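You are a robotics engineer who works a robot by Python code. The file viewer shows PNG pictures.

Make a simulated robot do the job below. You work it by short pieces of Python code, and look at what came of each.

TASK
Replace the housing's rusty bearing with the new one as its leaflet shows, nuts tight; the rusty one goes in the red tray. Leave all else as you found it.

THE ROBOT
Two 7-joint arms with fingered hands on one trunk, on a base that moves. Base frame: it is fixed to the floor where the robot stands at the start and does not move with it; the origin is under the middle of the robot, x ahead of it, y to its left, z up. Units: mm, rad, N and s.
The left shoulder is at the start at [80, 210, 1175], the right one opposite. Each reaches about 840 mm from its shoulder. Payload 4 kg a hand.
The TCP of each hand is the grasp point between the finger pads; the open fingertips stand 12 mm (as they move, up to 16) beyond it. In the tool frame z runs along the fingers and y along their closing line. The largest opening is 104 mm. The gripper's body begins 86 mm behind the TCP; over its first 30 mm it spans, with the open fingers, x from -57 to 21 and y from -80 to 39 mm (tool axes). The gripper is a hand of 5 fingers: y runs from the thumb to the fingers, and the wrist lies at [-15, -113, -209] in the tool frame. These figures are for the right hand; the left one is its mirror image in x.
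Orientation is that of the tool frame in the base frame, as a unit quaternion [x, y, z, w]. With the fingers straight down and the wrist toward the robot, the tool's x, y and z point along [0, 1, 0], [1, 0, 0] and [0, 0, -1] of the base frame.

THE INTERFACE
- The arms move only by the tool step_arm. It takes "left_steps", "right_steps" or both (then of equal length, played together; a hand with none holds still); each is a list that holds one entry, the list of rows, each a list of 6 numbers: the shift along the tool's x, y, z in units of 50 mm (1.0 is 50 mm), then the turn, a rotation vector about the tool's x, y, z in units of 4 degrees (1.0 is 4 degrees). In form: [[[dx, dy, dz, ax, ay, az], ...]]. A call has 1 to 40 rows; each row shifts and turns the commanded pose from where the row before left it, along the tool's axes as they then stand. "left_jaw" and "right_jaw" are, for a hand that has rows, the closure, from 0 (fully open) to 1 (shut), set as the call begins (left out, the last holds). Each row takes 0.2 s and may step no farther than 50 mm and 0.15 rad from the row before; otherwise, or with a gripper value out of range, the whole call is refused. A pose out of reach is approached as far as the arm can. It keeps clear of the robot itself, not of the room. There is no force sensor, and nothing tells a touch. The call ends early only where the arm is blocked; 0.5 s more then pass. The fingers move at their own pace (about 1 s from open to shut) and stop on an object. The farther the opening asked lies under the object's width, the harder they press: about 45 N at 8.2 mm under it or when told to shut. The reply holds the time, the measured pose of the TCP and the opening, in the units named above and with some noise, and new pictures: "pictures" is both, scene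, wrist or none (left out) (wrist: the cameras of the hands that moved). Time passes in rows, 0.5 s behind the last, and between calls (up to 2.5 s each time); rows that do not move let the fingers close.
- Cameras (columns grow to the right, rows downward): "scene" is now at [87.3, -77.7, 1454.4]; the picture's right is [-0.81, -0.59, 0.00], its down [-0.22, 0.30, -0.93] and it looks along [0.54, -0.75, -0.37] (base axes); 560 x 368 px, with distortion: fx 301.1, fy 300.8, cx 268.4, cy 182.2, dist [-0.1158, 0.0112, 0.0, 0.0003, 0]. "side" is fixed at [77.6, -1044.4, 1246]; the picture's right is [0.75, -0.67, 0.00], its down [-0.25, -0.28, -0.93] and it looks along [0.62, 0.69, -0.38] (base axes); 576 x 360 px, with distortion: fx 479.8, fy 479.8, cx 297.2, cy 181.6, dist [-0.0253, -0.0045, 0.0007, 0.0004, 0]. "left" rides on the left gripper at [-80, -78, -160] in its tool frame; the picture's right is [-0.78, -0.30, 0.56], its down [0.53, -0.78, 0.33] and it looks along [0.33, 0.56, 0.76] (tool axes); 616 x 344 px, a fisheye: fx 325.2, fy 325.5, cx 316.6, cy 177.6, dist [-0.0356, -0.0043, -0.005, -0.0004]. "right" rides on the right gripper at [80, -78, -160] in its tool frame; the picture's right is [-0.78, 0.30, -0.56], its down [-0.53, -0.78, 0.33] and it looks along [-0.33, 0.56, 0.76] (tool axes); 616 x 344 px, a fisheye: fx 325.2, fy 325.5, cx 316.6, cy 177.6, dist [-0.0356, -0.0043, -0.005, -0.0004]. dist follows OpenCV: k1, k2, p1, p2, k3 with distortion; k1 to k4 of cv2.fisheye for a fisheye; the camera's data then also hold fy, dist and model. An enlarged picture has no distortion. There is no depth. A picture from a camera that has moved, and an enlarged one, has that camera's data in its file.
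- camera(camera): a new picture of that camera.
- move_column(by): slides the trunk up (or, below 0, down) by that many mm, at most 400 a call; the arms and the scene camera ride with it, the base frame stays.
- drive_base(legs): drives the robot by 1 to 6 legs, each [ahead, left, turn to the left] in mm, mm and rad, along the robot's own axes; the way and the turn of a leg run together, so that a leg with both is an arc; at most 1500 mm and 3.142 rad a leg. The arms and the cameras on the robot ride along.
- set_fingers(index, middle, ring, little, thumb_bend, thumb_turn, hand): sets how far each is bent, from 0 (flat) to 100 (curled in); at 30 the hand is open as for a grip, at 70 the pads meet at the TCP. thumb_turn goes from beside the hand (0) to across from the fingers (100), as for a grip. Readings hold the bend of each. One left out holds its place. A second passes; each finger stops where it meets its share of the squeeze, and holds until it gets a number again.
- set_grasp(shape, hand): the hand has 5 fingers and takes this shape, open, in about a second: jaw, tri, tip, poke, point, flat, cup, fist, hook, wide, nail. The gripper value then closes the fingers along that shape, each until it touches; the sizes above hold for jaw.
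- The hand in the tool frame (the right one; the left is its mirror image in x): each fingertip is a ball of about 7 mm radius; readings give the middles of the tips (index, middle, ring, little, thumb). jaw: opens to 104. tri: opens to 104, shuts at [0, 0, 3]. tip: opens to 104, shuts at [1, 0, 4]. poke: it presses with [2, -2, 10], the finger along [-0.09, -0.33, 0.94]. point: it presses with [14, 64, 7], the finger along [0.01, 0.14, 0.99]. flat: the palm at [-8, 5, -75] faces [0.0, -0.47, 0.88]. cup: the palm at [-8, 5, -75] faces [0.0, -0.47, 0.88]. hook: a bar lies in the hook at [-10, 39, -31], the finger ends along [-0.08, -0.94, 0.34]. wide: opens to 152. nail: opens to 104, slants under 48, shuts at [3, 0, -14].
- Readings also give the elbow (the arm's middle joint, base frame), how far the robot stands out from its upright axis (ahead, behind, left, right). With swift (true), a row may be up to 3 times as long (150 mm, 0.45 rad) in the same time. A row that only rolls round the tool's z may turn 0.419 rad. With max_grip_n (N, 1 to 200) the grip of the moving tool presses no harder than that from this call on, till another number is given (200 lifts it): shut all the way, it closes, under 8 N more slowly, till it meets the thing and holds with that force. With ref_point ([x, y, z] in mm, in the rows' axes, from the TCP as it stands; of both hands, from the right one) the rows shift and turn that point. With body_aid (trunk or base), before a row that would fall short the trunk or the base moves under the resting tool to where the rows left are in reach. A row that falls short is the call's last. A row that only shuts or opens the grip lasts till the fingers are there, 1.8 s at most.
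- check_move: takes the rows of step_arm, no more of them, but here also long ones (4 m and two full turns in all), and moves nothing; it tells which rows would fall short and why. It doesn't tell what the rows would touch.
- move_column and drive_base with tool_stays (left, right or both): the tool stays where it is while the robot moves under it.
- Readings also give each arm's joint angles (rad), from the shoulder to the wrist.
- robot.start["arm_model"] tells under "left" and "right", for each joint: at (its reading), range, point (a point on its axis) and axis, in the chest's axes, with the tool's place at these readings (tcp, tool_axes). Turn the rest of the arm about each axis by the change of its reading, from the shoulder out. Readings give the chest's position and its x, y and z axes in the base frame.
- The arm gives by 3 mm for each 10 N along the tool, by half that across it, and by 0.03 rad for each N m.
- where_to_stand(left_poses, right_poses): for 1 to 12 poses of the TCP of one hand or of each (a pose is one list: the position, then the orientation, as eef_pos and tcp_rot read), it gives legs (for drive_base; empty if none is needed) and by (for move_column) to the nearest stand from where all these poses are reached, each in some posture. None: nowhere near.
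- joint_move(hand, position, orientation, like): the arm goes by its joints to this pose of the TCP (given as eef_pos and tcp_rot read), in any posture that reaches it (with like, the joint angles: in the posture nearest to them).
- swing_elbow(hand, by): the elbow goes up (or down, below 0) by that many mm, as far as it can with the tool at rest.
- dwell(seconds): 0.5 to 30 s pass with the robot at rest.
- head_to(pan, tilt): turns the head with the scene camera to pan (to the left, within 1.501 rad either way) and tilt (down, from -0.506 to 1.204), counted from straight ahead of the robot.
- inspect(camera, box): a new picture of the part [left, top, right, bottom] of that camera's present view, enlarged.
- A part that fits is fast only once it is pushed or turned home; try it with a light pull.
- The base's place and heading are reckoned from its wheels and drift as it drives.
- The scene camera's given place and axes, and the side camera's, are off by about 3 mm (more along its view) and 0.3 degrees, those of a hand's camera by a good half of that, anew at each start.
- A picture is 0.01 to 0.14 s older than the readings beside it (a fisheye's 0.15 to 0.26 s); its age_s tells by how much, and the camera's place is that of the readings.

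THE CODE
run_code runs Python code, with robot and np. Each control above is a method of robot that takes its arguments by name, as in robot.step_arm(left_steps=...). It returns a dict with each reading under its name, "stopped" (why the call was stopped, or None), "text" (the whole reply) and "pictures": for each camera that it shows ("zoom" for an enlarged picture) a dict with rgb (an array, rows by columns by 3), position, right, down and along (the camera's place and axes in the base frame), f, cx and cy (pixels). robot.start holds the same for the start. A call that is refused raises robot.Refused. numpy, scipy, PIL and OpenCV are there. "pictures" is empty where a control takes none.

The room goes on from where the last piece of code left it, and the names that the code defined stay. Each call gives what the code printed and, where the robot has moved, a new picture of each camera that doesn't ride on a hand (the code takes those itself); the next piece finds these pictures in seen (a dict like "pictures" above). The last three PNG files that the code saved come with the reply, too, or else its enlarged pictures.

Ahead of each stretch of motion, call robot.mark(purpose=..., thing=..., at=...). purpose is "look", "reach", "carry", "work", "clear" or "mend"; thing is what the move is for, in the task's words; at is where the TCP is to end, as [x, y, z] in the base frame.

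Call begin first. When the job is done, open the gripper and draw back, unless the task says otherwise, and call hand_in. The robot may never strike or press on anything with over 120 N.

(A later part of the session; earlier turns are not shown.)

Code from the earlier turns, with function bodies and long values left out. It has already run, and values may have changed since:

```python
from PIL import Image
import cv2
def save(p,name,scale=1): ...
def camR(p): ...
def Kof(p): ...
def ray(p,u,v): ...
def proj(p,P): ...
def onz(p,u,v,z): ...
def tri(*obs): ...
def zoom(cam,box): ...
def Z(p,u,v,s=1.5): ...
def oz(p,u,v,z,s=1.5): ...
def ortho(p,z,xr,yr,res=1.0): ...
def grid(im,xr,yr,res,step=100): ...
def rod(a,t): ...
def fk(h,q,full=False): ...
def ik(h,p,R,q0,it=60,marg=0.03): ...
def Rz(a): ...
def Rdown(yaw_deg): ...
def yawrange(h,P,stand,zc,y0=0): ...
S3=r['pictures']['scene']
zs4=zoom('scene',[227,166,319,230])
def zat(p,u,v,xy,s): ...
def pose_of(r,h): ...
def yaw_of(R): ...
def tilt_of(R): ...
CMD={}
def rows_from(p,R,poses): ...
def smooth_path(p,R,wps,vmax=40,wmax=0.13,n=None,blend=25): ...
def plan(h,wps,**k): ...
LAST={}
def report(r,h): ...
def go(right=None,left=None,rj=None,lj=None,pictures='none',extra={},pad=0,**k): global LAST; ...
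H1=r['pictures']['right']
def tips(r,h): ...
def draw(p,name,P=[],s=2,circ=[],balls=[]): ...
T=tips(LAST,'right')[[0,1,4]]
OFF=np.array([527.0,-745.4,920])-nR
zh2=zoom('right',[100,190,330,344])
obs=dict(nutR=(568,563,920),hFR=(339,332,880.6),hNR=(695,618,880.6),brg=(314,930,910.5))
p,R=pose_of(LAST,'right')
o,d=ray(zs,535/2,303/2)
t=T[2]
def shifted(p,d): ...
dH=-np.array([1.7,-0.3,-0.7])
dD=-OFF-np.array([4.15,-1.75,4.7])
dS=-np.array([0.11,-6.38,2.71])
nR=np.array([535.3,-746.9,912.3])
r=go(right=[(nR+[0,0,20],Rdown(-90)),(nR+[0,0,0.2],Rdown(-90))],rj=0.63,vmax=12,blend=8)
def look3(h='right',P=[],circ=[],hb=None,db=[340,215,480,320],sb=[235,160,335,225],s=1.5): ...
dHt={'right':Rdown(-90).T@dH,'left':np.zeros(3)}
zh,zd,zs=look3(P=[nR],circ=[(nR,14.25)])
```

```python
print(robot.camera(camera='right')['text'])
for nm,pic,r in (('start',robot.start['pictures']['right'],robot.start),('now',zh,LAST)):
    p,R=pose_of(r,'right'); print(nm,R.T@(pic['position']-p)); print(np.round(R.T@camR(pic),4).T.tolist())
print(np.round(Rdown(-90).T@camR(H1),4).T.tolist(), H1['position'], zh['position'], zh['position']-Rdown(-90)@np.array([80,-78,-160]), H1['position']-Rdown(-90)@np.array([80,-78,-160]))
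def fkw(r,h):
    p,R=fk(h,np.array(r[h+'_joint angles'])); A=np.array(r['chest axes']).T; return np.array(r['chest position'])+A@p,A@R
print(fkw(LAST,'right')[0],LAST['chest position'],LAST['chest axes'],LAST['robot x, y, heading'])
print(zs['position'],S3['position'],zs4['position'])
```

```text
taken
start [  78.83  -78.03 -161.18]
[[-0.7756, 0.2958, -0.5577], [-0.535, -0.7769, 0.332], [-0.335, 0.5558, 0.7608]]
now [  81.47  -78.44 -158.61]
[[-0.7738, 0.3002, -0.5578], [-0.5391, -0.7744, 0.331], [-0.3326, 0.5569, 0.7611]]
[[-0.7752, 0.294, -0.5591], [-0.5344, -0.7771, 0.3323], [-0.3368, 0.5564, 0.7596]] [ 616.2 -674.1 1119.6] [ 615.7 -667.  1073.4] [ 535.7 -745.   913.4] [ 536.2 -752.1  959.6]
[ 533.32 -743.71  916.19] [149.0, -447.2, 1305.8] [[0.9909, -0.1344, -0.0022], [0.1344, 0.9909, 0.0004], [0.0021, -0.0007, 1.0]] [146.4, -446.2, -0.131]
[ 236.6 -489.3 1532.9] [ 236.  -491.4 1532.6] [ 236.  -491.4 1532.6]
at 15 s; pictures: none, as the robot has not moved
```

```python
RC={'right':camR(dict(right=[-0.7752,0.2960,-0.5580],down=[-0.5355,-0.7765,0.3320],along=[-0.3350,0.5560,0.7607]))}
PC={'right':np.array([80,-78,-160.]),'left':np.array([-80,-78,-160.])}
def campose(pic,h='right'):
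    R=camR(pic)@RC[h].T; return pic['position']-R@PC[h],R
for i in range(3):
    r=robot.dwell(seconds=0.5); LAST=r; report(r,'right'); c=robot.camera(camera='right')['pictures']['right']; pc,Rc=campose(c)
    print('   cam-based',pc,yaw_of(Rc).round(2),tilt_of(Rc),'chest',r['chest position'],r['chest axes'][2],r['right_joint angles'],r['right_fingertips'][0],r['right_fingertips'][4])
```

```text
right pos [ 533.7 -744.8  914.7] yaw -90.2 tilt [-0.11  0.11] | err [-1.6  2.1  2.2] [ 0.11  0.11 -0.23] w 36.3 elb [377.9, -885.2, 1204.2] t 15.2 
   cam-based [ 535.52 -744.49  913.29] -89.98 [-0.11  0.19] chest [149.0, -447.2, 1305.7] [0.0021, -0.0007, 1.0] [0.684, 1.203, -1.937, 1.684, 0.803, -1.826, 2.578] [8.8, 26.2, 4.0] [-0.3, -27.0, 3.3]
right pos [ 533.7 -744.8  914.8] yaw -90.2 tilt [-0.11  0.11] | err [-1.6  2.1  2.3] [ 0.11  0.11 -0.23] w 36.3 elb [377.9, -885.2, 1204.2] t 15.7 
   cam-based [ 535.54 -744.5   913.39] -89.98 [-0.1   0.19] chest [149.0, -447.2, 1305.8] [0.0021, -0.0007, 1.0] [0.684, 1.203, -1.937, 1.684, 0.803, -1.826, 2.578] [8.8, 26.2, 4.0] [-0.3, -27.0, 3.3]
right pos [ 533.7 -744.8  914.8] yaw -90.2 tilt [-0.11  0.11] | err [-1.6  2.1  2.3] [ 0.11  0.11 -0.23] w 36.3 elb [377.9, -885.2, 1204.2] t 16.2 
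   cam-based [ 535.55 -744.5   913.39] -89.98 [-0.1   0.19] chest [149.0, -447.1, 1305.8] [0.0021, -0.0007, 1.0] [0.684, 1.203, -1.937, 1.684, 0.803, -1.826, 2.578] [8.8, 26.2, 4.0] [-0.3, -27.0, 3.3]
at 16 s; pictures: scene, side
```

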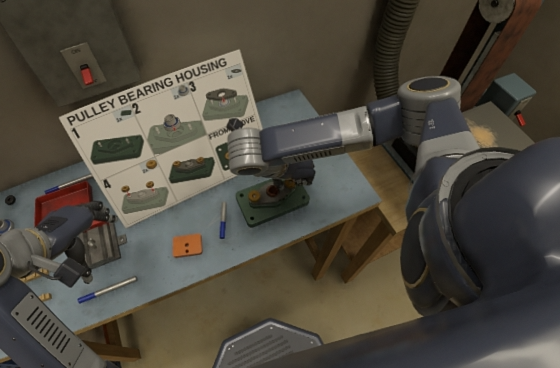

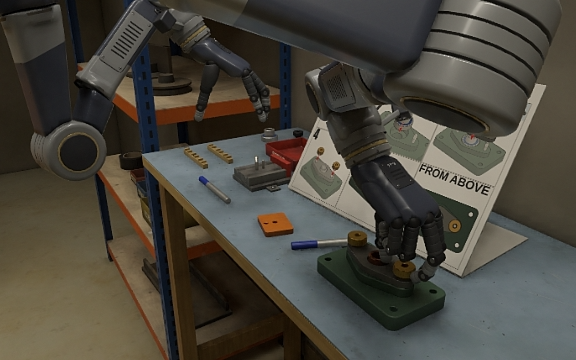

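```python
RC['left']=np.diag([-1,1,1.])@RC['right']@np.diag([-1,1,1.])
print(RC['left'].T)
def intool(pic,h='right',d=None):
    q=dict(pic); q['position']=PC[h]+(np.zeros(3) if d is None else d); q['right'],q['down'],q['along']=RC[h].T; return q
zt=intool(zh)
ft=np.array(LAST['right_fingertips'])[[0,1,4]]
for t,(u,v) in zip(ft,[(448,301),(580,381),(333,825)]):
    print(t,oz(zt,u,v,t[2],1.5))
for z in (0,2,4): print('nut',oz(zt,441,541,z,1.5),np.linalg.norm(oz(zt,415,403,z,1.5)-oz(zt,455,689,z,1.5)))
for z in (40,42,44): print('hFR',oz(zt,117,271,z,1.5),np.linalg.norm(oz(zt,117,271,z,1.5)-oz(zt,543,637,z,1.5)))
zd_=zoom('side',[365,225,461,295]); draw(shifted(zd_,dD),'a.png',[nR],s=2)
```

```text
[[-0.78 -0.3   0.56]
 [ 0.54 -0.78  0.33]
 [ 0.34  0.56  0.76]]
[ 8.8 26.2  4. ] [ 9.   24.78  4.  ]
[-9.3 26.6  3.6] [-8.22 25.21  3.6 ]
[ -0.3 -27.    3.3] [  1.47 -27.97   3.3 ]
nut [ 2.49 -0.56  0.  ] 27.130911935595375
nut [1.52 0.41 2.  ] 27.470048334790317
nut [0.55 1.38 4.  ] 27.80918473398525
hFR [32.58 26.63 40.  ] 67.63827721862835
hFR [32.1  27.68 42.  ] 68.31465999081462
hFR [31.63 28.73 44.  ] 68.99104276300088
at 16 s; pictures: a.png
```

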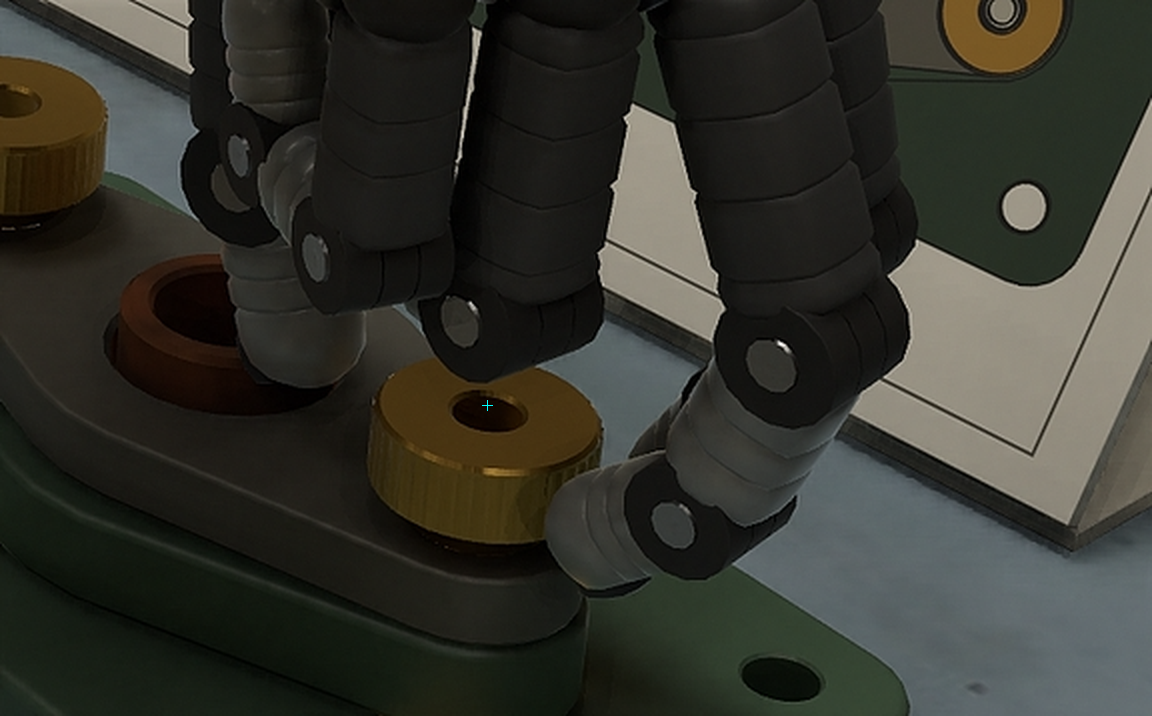

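```python
p,R=CMD['right']
gR=p+[0.2,-1.5,-3.2]
r=go(right=[(gR,R)],n=1)
robot.mark(purpose='work',thing='the right nut',at=gR.round().tolist())
r=robot.step_arm(right_steps=[[[0]*6]*2],right_jaw=0.82); LAST=r; report(r,'right'); print(r['right_fingertips'])
zhA=zoom('right',[240,150,380,290]); zdA=zoom('side',[310,215,460,335])
save(zhA,'a.png',1.5); save(zdA,'b.png',2)
```

```text
right pos [ 534.8 -746.9  911. ] yaw -90.2 tilt [-0.11  0.11] | err [-0.7  1.5  1.7] [ 0.11  0.11 -0.23] w 36.2 elb [376.1, -882.4, 1203.3] t 16.9 
right pos [ 534.8 -746.4  911. ] yaw -90.1 tilt [-0.11  0.11] | err [-0.7  2.   1.7] [ 0.11  0.11 -0.11] w 18.8 elb [376.1, -882.4, 1203.3] t 18.2 
[[9.2, 17.1, 3.9], [-8.9, 16.8, 3.4], [-25.4, -7.9, -61.5], [-36.6, -8.7, -67.4], [0.0, -17.3, 3.5]]
at 18 s; pictures: scene, side, a.png, b.png
```

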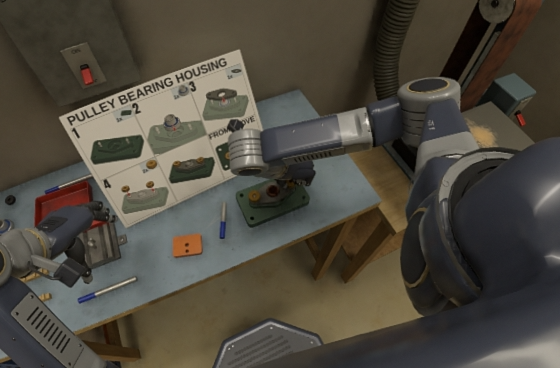

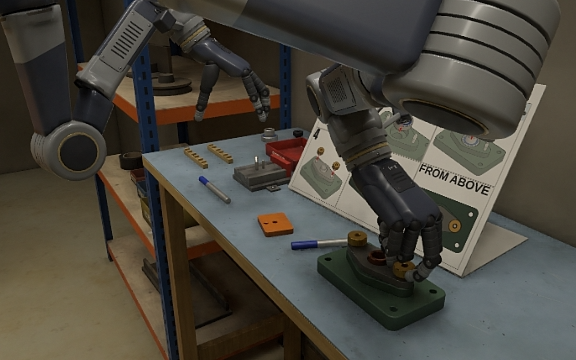

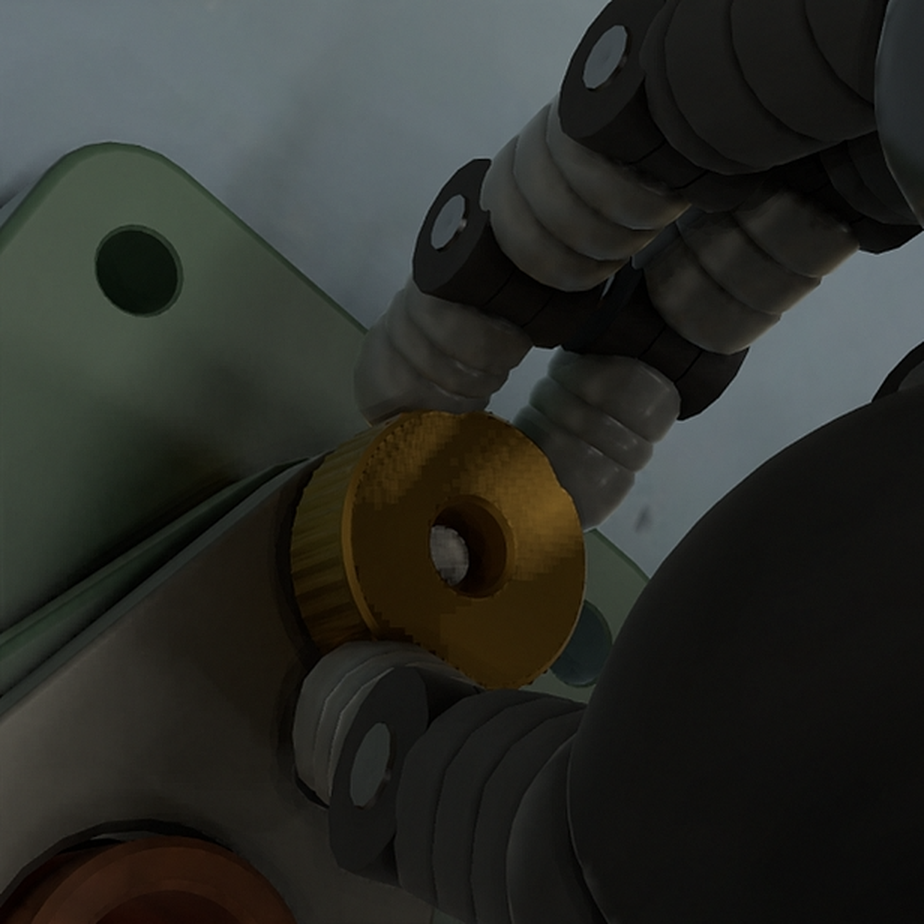

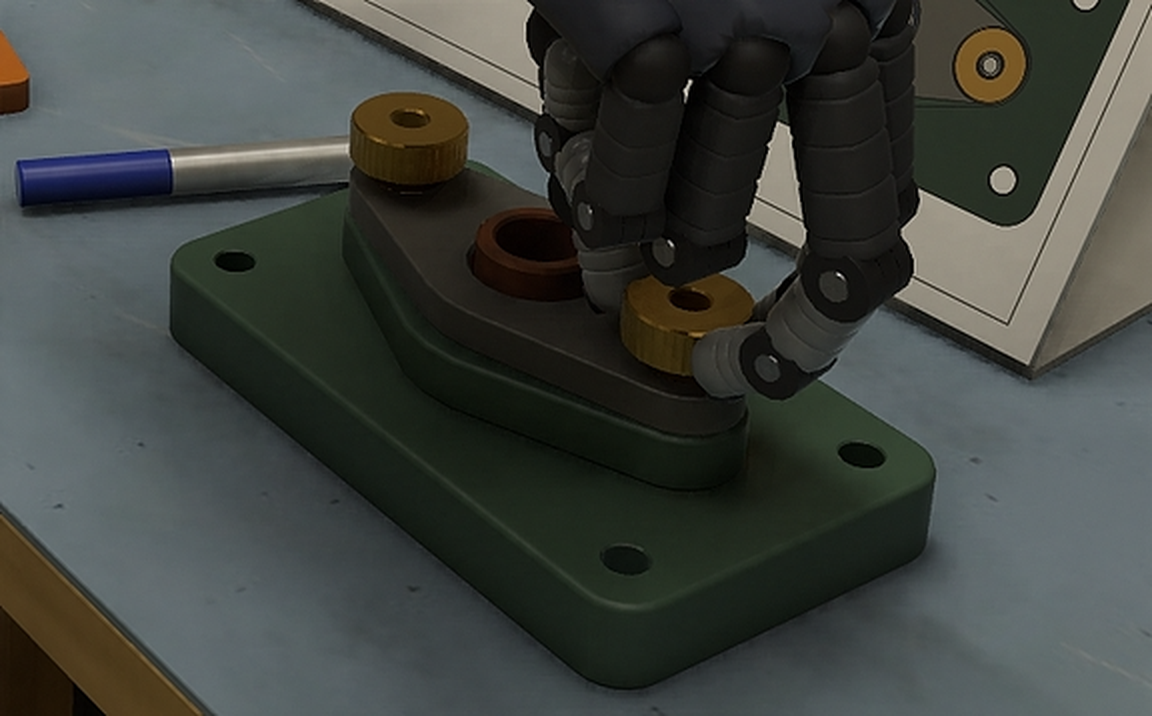

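```python
zt=intool(zhA,d=np.array([-1.2,0.9,0]))
for z in (-2,-1,0,1): print('nut',oz(zt,472,546,z,1.5),np.linalg.norm(oz(zt,445,409,z,1.5)-oz(zt,495,688,z,1.5)))
ft=np.array(LAST['right_fingertips'])[[0,1,4]]
c=oz(zt,472,546,-1,1.5)
draw(zt,'a.png',[c],s=1.6,circ=[(c,13.8),(c+[0,0,10],13.8)],balls=ft)
zd_=zoom('side',[375,235,455,290]); draw(shifted(zd_,dD),'b.png',[nR],s=2,balls=tips(LAST,'right')[[0,1,4]])
print(LAST['right_bend'])
```

```text
nut [-0.98  0.59 -2.  ] 26.494515670910236
nut [-1.49  1.08 -1.  ] 26.66220247895397
nut [-1.99  1.58  0.  ] 26.82988928699772
nut [-2.5   2.07  1.  ] 26.997576095041442
[63.0, 63.0, 99.0, 100.0, 63.0, 100.0]
at 18 s; pictures: a.png, b.png
```

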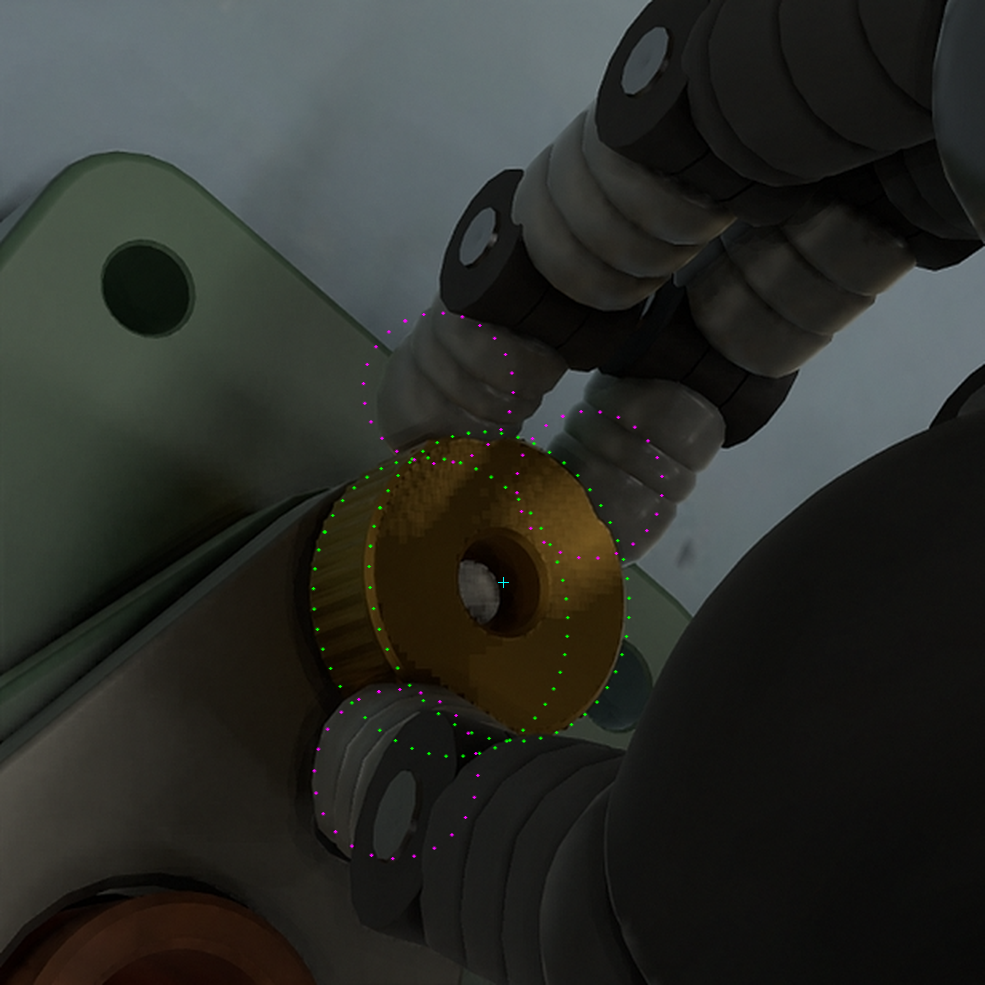

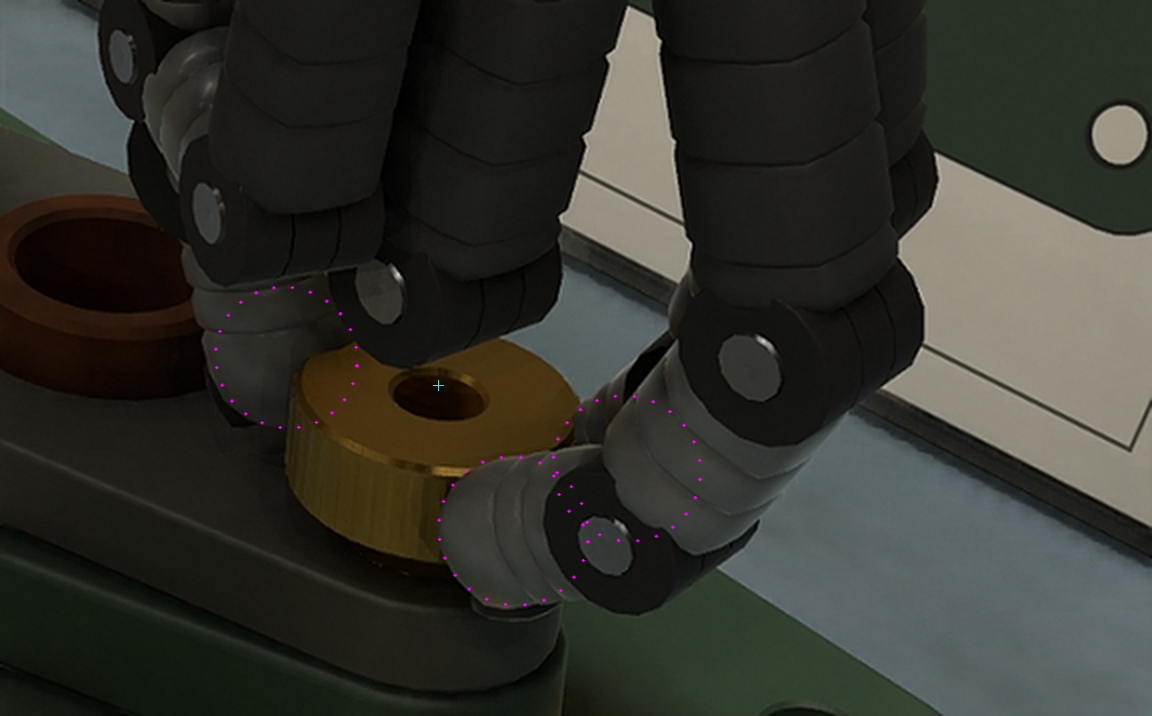

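```python
GC=np.array([0,1.0,0])
def turn_poses(h,deg,dz=0,rate=10,ref=None):
    p,R=CMD[h]; ref=GC if ref is None else ref; c=p+R@ref
    n=max(1,int(np.ceil(abs(deg)/rate)))
    if n>=4:
        n+=1; w=np.ones(n); w[0]=w[-1]=.5
    else: w=np.ones(n)
    s=np.cumsum(w)/w.sum(); out=[]
    for t in s:
        R2=Rz(np.radians(deg*t))@R; out.append((c-R2@ref+[0,0,dz*t],R2))
    return out
def play(h,poses,jaw=None,pre=0,post=0,quiet=False,**extra):
    global LAST
    rows=[[0.]*6]*pre+rows_from(*CMD[h],poses)+[[0.]*6]*post
    a={h+'_steps':[rows]}
    if jaw is not None: a[h+'_jaw']=jaw
    r=robot.step_arm(**a,**extra)
    if poses: CMD[h]=poses[-1]
    LAST=r
    if not quiet or r['stopped']: report(r,h)
    if r['stopped']: print(r['text']); raise RuntimeError('stopped')
    return r
r=play('right',turn_poses('right',15,rate=5),jaw=0.92,pre=1)
print(r['right_fingertips'])
zhB=zoom('right',[240,150,380,290]); zdB=zoom('side',[310,215,460,335])
save(zhB,'a.png',1.5); save(zdB,'b.png',2)
Image.fromarray(np.clip(np.abs(zdB['rgb'].astype(int)-zdA['rgb'])*3,0,255).astype(np.uint8)).resize((1152,716)).save('c.png')
```

```text
right pos [ 534.3 -745.   911.2] yaw -74.7 tilt [-0.13  0.1 ] | err [-0.94  3.43  1.9 ] [0.1  0.13 0.29] w 15.4 elb [367.8, -897.0, 1219.6] t 19.7 
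[[8.8, 16.1, 3.1], [-8.9, 16.8, 3.4], [-24.2, -4.7, -65.5], [-36.9, -5.4, -69.8], [1.5, -15.6, 3.4]]
at 20 s; pictures: scene, side, a.png, b.png, c.png
```

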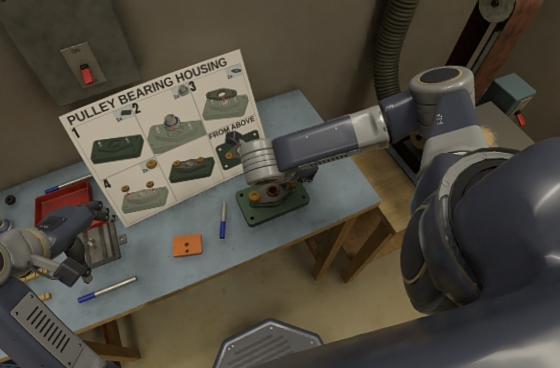

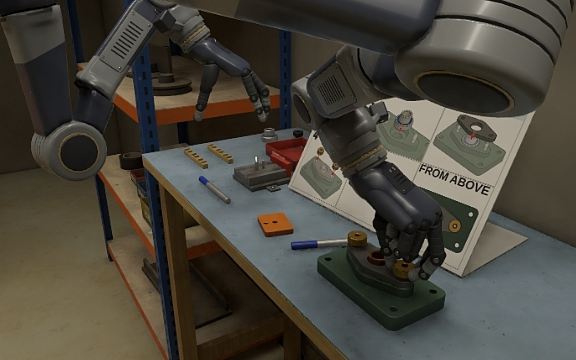

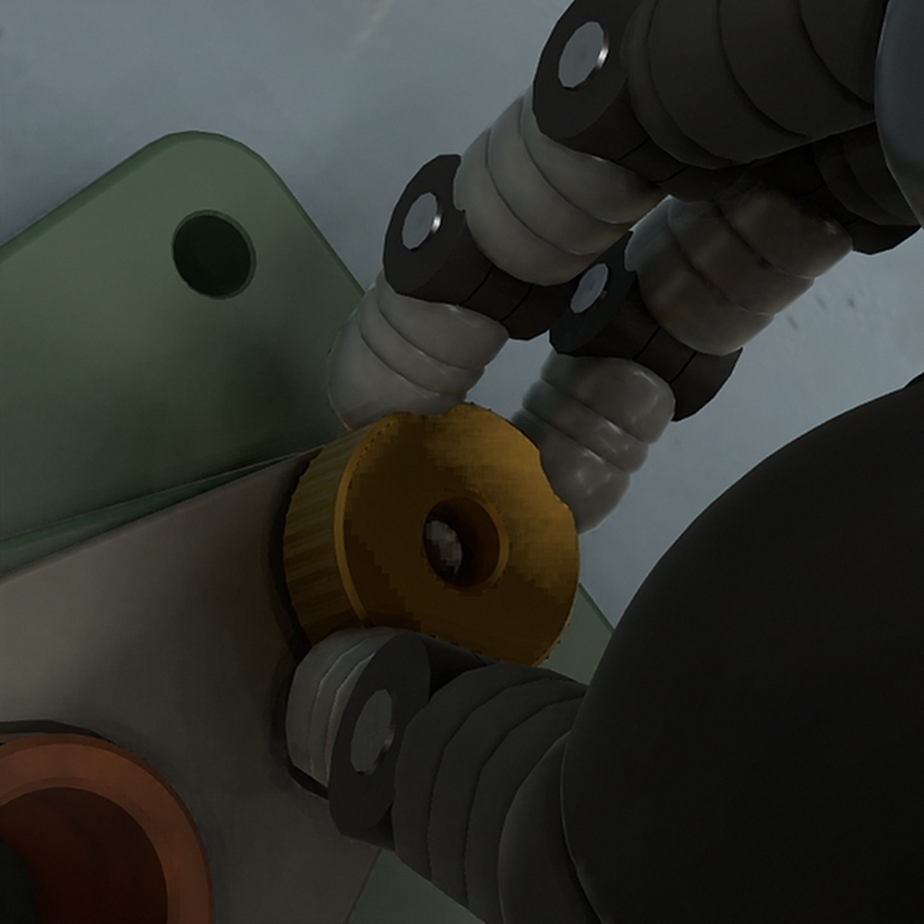

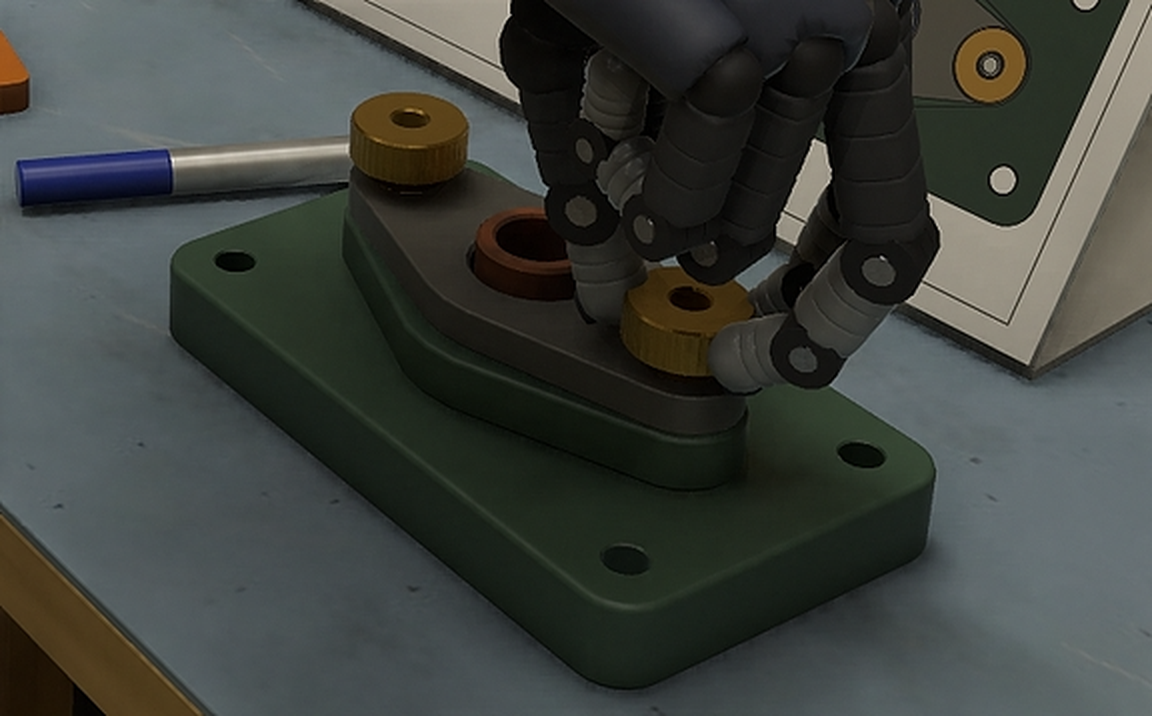

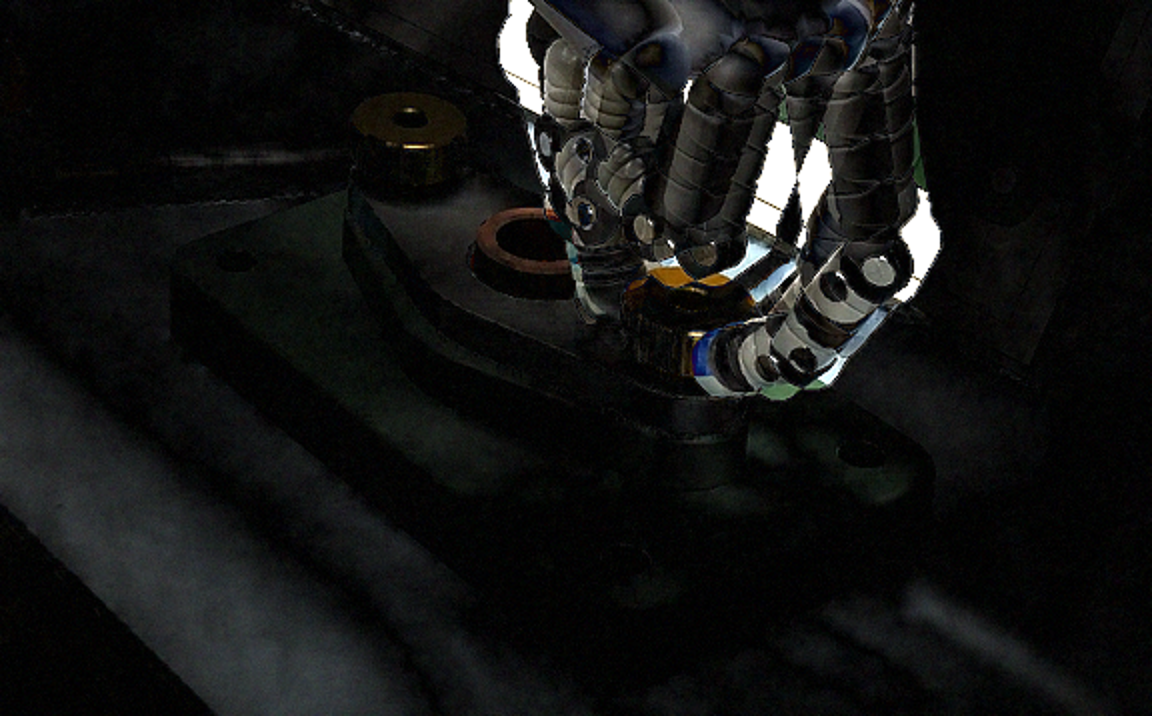

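```python
r=play('right',turn_poses('right',95,dz=0.4,rate=10),jaw=0.82)
print(r['right_fingertips'],r['right_joint angles'])
zhC=zoom('right',[240,150,380,290]); zdC=zoom('side',[310,215,460,335])
save(zhC,'a.png',1.5); save(zdC,'b.png',2)
print(campose(zhC)[0],CMD['right'][0])
```

```text
right pos [ 531.7 -747.6  910.4] yaw 20.5 tilt [-0.07 -0.09] | err [-2.86  2.14  0.7 ] [-0.09  0.07  0.52] w 20.6 elb [291.6, -945.9, 1348.8] t 22.4 
[[8.7, 18.1, 3.6], [-10.2, 18.2, 4.2], [-25.2, -4.0, -66.0], [-37.3, -5.2, -71.6], [0.6, -16.6, 2.9]] [1.059, 1.662, -2.452, 1.864, 0.178, -0.237, 1.47]
[ 533.47 -747.54  910.92] [ 534.56 -749.74  909.7 ]
at 22 s; pictures: scene, side, a.png, b.png
```

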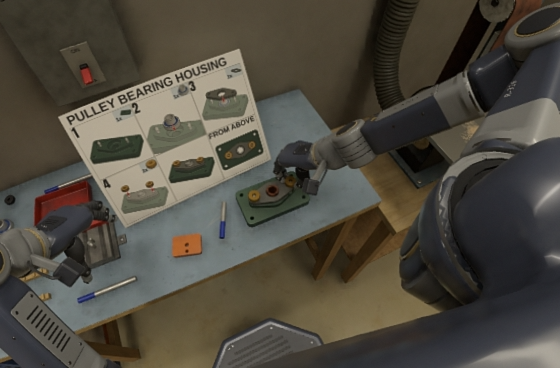

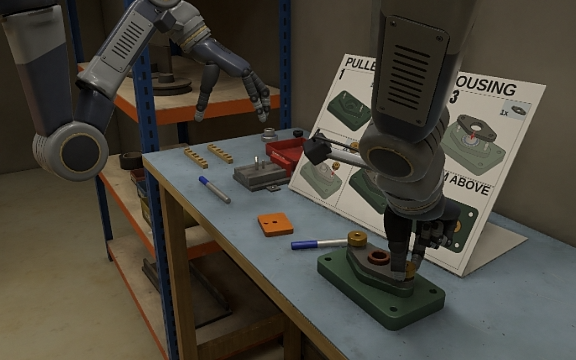

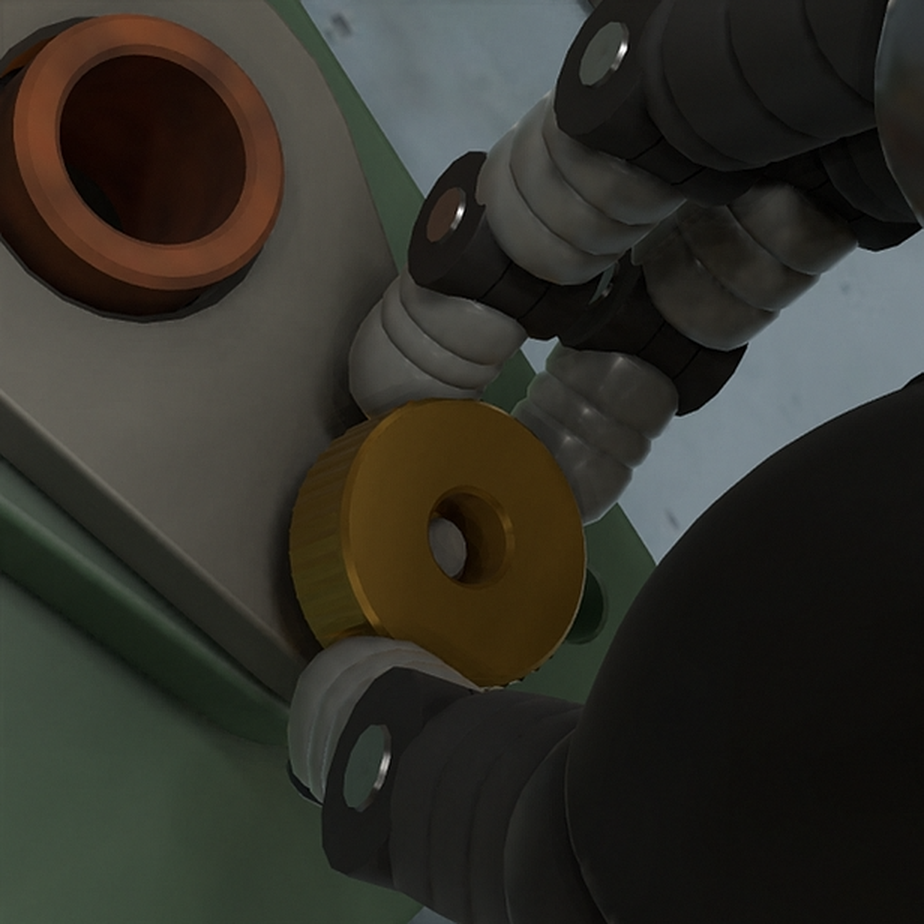

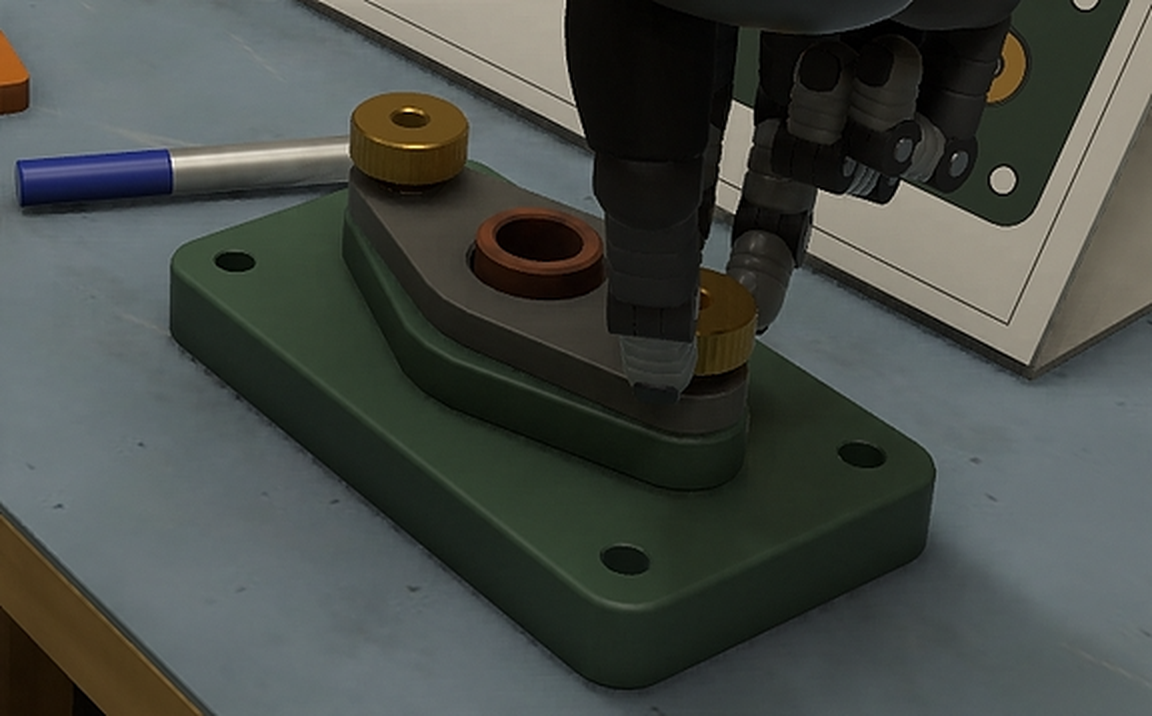

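```python
ps=turn_poses('right',80,dz=0.4,rate=10)
t=robot.check_move(right_steps=[rows_from(*CMD['right'],ps)])['text']; print(t)
if t.startswith('every row'):
    r=play('right',ps)
    print(r['right_fingertips'],r['right_joint angles'])
    zhC=zoom('right',[240,150,380,290]); zdC=zoom('side',[310,215,460,335])
    save(zhC,'a.png',1.5); save(zdC,'b.png',2)
    print(campose(zhC)[0],CMD['right'][0])
```

```text
every row is in reach
right fingertips at the last pose, as now bent (base frame): [[522.0, -732.0, 907.0], [541.0, -729.0, 907.0], [559.0, -748.0, 977.0], [571.0, -747.0, 982.0], [536.0, -765.0, 908.0]]
right pos [ 534.3 -749.   911.5] yaw 100.3 tilt [-0.01  0.11] | err [-1.37  1.38  1.4 ] [0.11 0.01 0.33] w 20.2 elb [348.2, -924.6, 1314.8] t 24.7 
[[9.0, 17.0, 4.3], [-10.2, 16.9, 3.6], [-25.2, -4.0, -66.0], [-37.3, -5.2, -71.6], [0.6, -16.6, 2.9]] [0.869, 1.557, -2.278, 1.293, -0.572, 1.021, 1.14]
[ 535.2  -748.6   912.43] [ 535.67 -750.38  910.1 ]
at 25 s; pictures: scene, side, a.png, b.png
```

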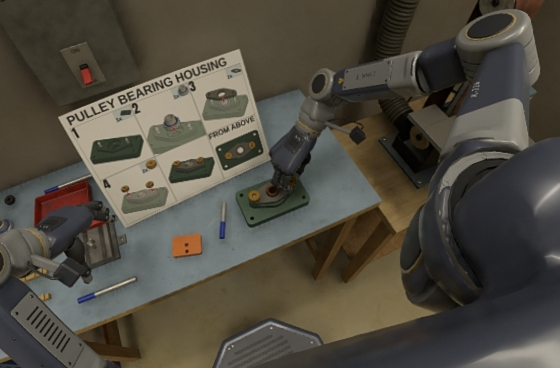

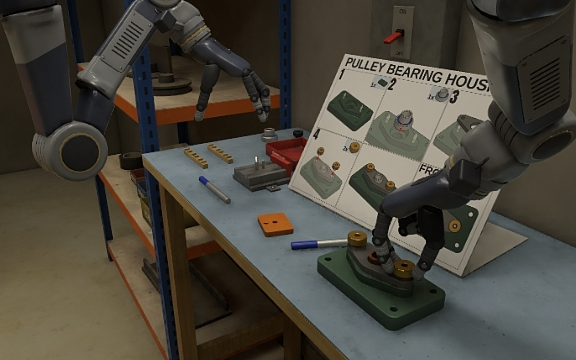

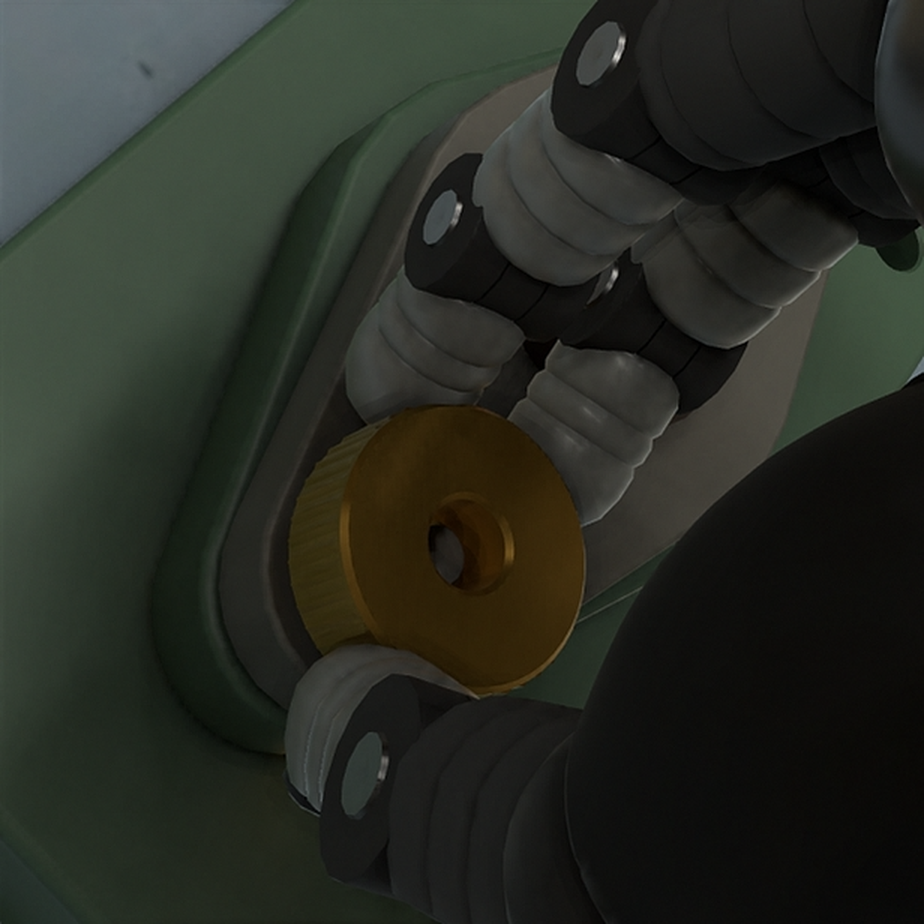

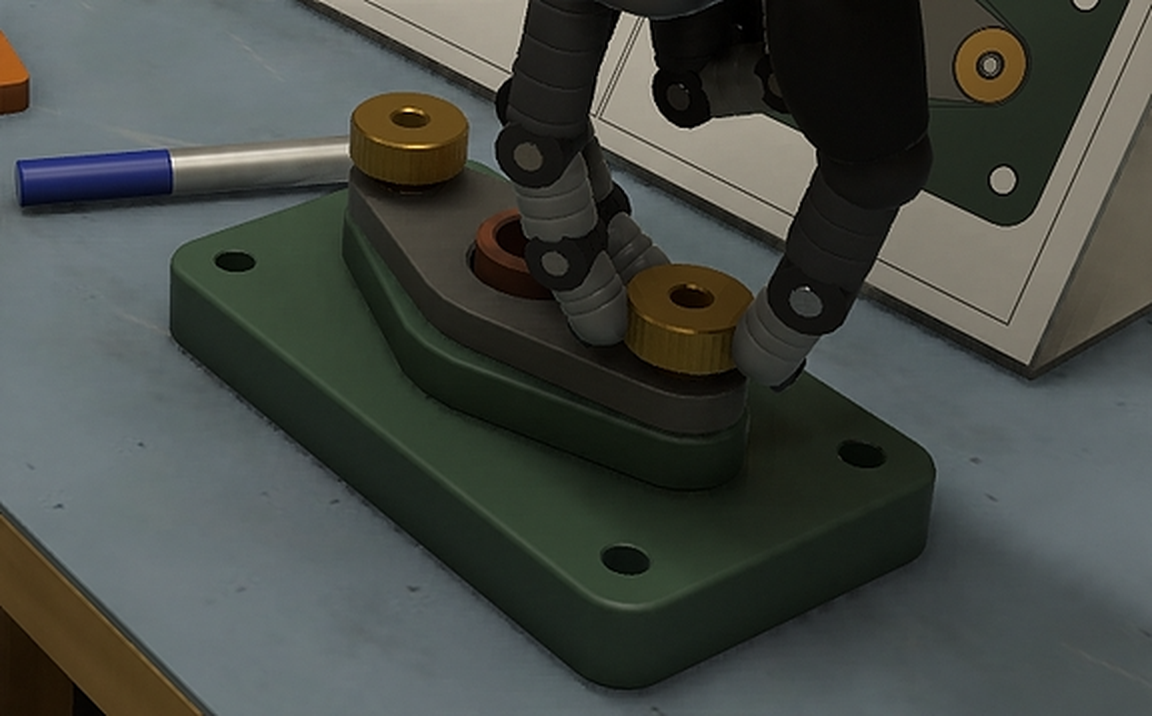

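```python
HB=[270,190,350,270]
def hole_side(box=(383,250,427,285),name=None):
    z=zoom('side',box); 
    if name: save(z,name,1.5)
    return z
zq0=hole_side(name='a.png')
r=play('right',turn_poses('right',-200,dz=0,rate=16),jaw=0.67,pre=1)
print(r['right_fingertips'],r['right_joint angles'])
zhC=zoom('right',[240,150,380,290]); save(zhC,'b.png',1.5)
zq1=hole_side(name='c.png')
print(campose(zhC)[0],CMD['right'][0])
```

```text
right pos [ 533.2 -745.7  909.8] yaw -99.9 tilt [-0.45  0.15] | err [-2.47  2.72 -0.3 ] [0.15 0.45 0.13] w 33.0 elb [384.9, -876.8, 1202.9] t 29.1 
[[10.1, 23.3, 3.7], [-8.7, 23.7, 4.3], [-25.6, -6.6, -55.2], [-35.6, -7.9, -61.8], [0.4, -25.3, 3.1]] [0.644, 1.204, -1.913, 1.602, 0.904, -1.854, 2.695]
[ 534.18 -746.88  910.48] [ 535.67 -748.42  910.1 ]
at 29 s; pictures: scene, side, a.png, b.png, c.png
```

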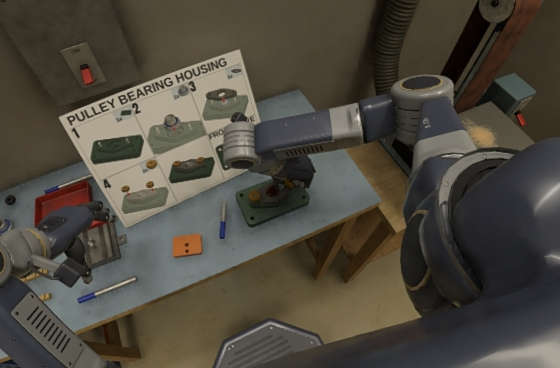

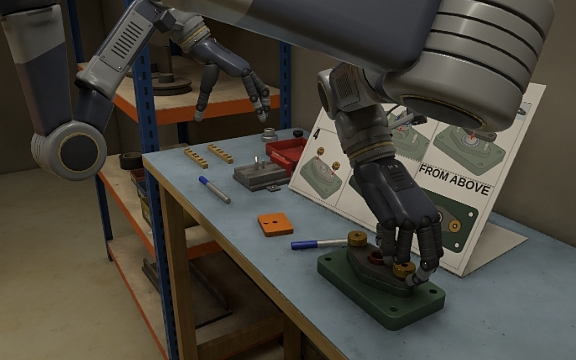

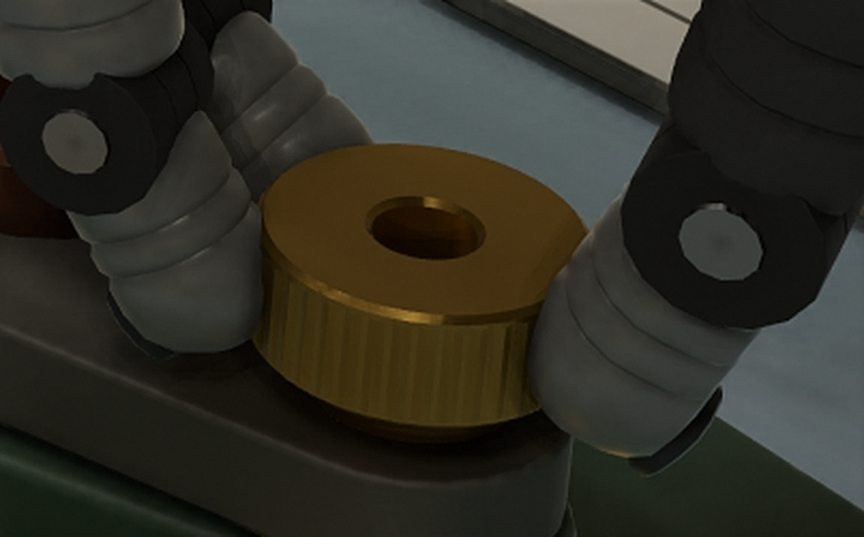

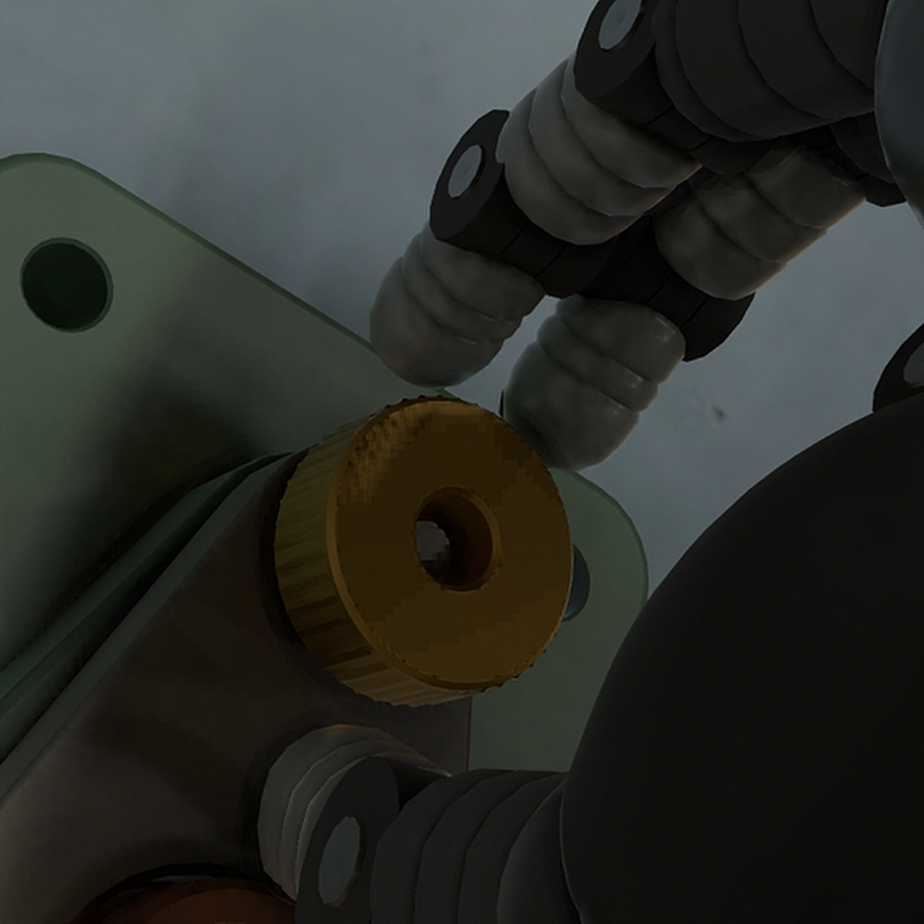

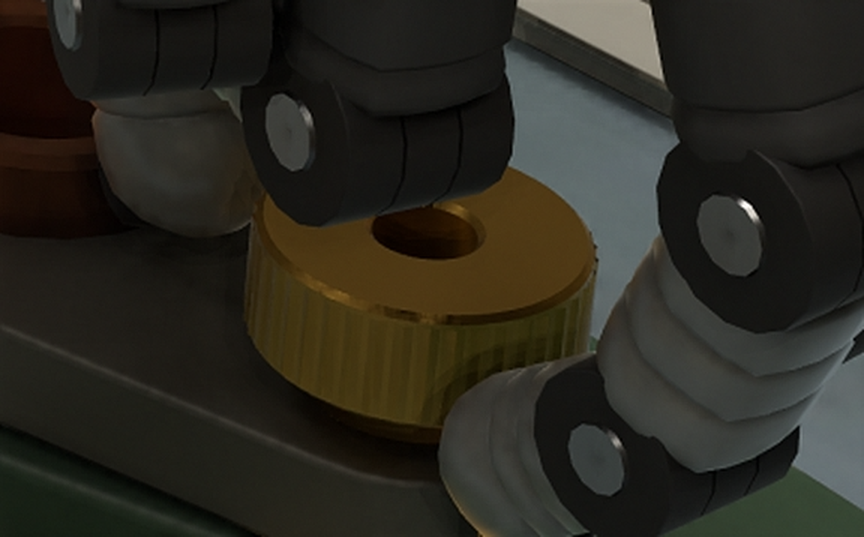

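```python
def track(z0,z1,c,hw=(52,30),sr=(30,70)):
    g=lambda z:cv2.cvtColor(z['rgb'],cv2.COLOR_RGB2GRAY).astype(np.float32)
    a,b=g(z0),g(z1); u,v=int(round(c[0])),int(round(c[1]))
    t=a[v-hw[1]:v+hw[1],u-hw[0]:u+hw[0]]
    v0=max(0,v-hw[1]-sr[1]); u0=max(0,u-hw[0]-sr[0])
    m=cv2.matchTemplate(b[v0:v+hw[1]+sr[1],u0:u+hw[0]+sr[0]],t,cv2.TM_CCOEFF_NORMED)
    _,sc,_,(x,y)=cv2.minMaxLoc(m)
    return np.array([x+u0+hw[0]-u,y+v0+hw[1]-v],float),sc
cq=np.array([426,228])/1.5
PXZ=abs((proj(zq0,[527,-745,921])-proj(zq0,[527,-745,920]))[0,1]); print('px per mm z',PXZ)
state=dict(z=zq0,c=cq,rise=0.7,turn=190)
def unstroke(st,box,deg=200,pull=1.2,pitch=1.4):
    lead=pitch*deg/360
    r=play('right',turn_poses('right',deg,dz=lead+pull,rate=12),jaw=0.82,pre=2,quiet=True)
    z=zoom('side',box); d,sc=track(st['z'],z,st['c']); st['z']=z; st['c']=st['c']+d; dr=-d[1]/PXZ; st['rise']+=dr; st['turn']+=deg
    print('turn',st['turn'],'rise %.2f total %.2f'%(dr,st['rise']),'side %.2f'%(d[0]/PXZ*.87),'score %.2f'%sc,'w',r['right_grip_width'],'z',r['right_eef_pos'][2],CMD['right'][0][2].round(1))
    return dr,sc
def back(deg=-200,dz=-1.2): return play('right',turn_poses('right',deg,dz=dz,rate=16),jaw=0.67,pre=1,quiet=True)
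BOXR=(383,250,427,285)
dr,sc=unstroke(state,BOXR); save(state['z'],'a.png',1.5)
if 0.3<dr<1.3 and sc>.7:
    back(); dr,sc=unstroke(state,BOXR); save(state['z'],'b.png',1.5)
save(zoom('right',[240,150,380,290]),'c.png',1.2)
```

```text
px per mm z 6.936971764233363
turn 390 rise 0.72 total 1.42 side 0.00 score 0.99 w 21.1 z 912.9 912.1
turn 590 rise 0.72 total 2.14 side 0.00 score 0.99 w 20.6 z 913.2 912.9
at 43 s; pictures: scene, side, a.png, b.png, c.png
```

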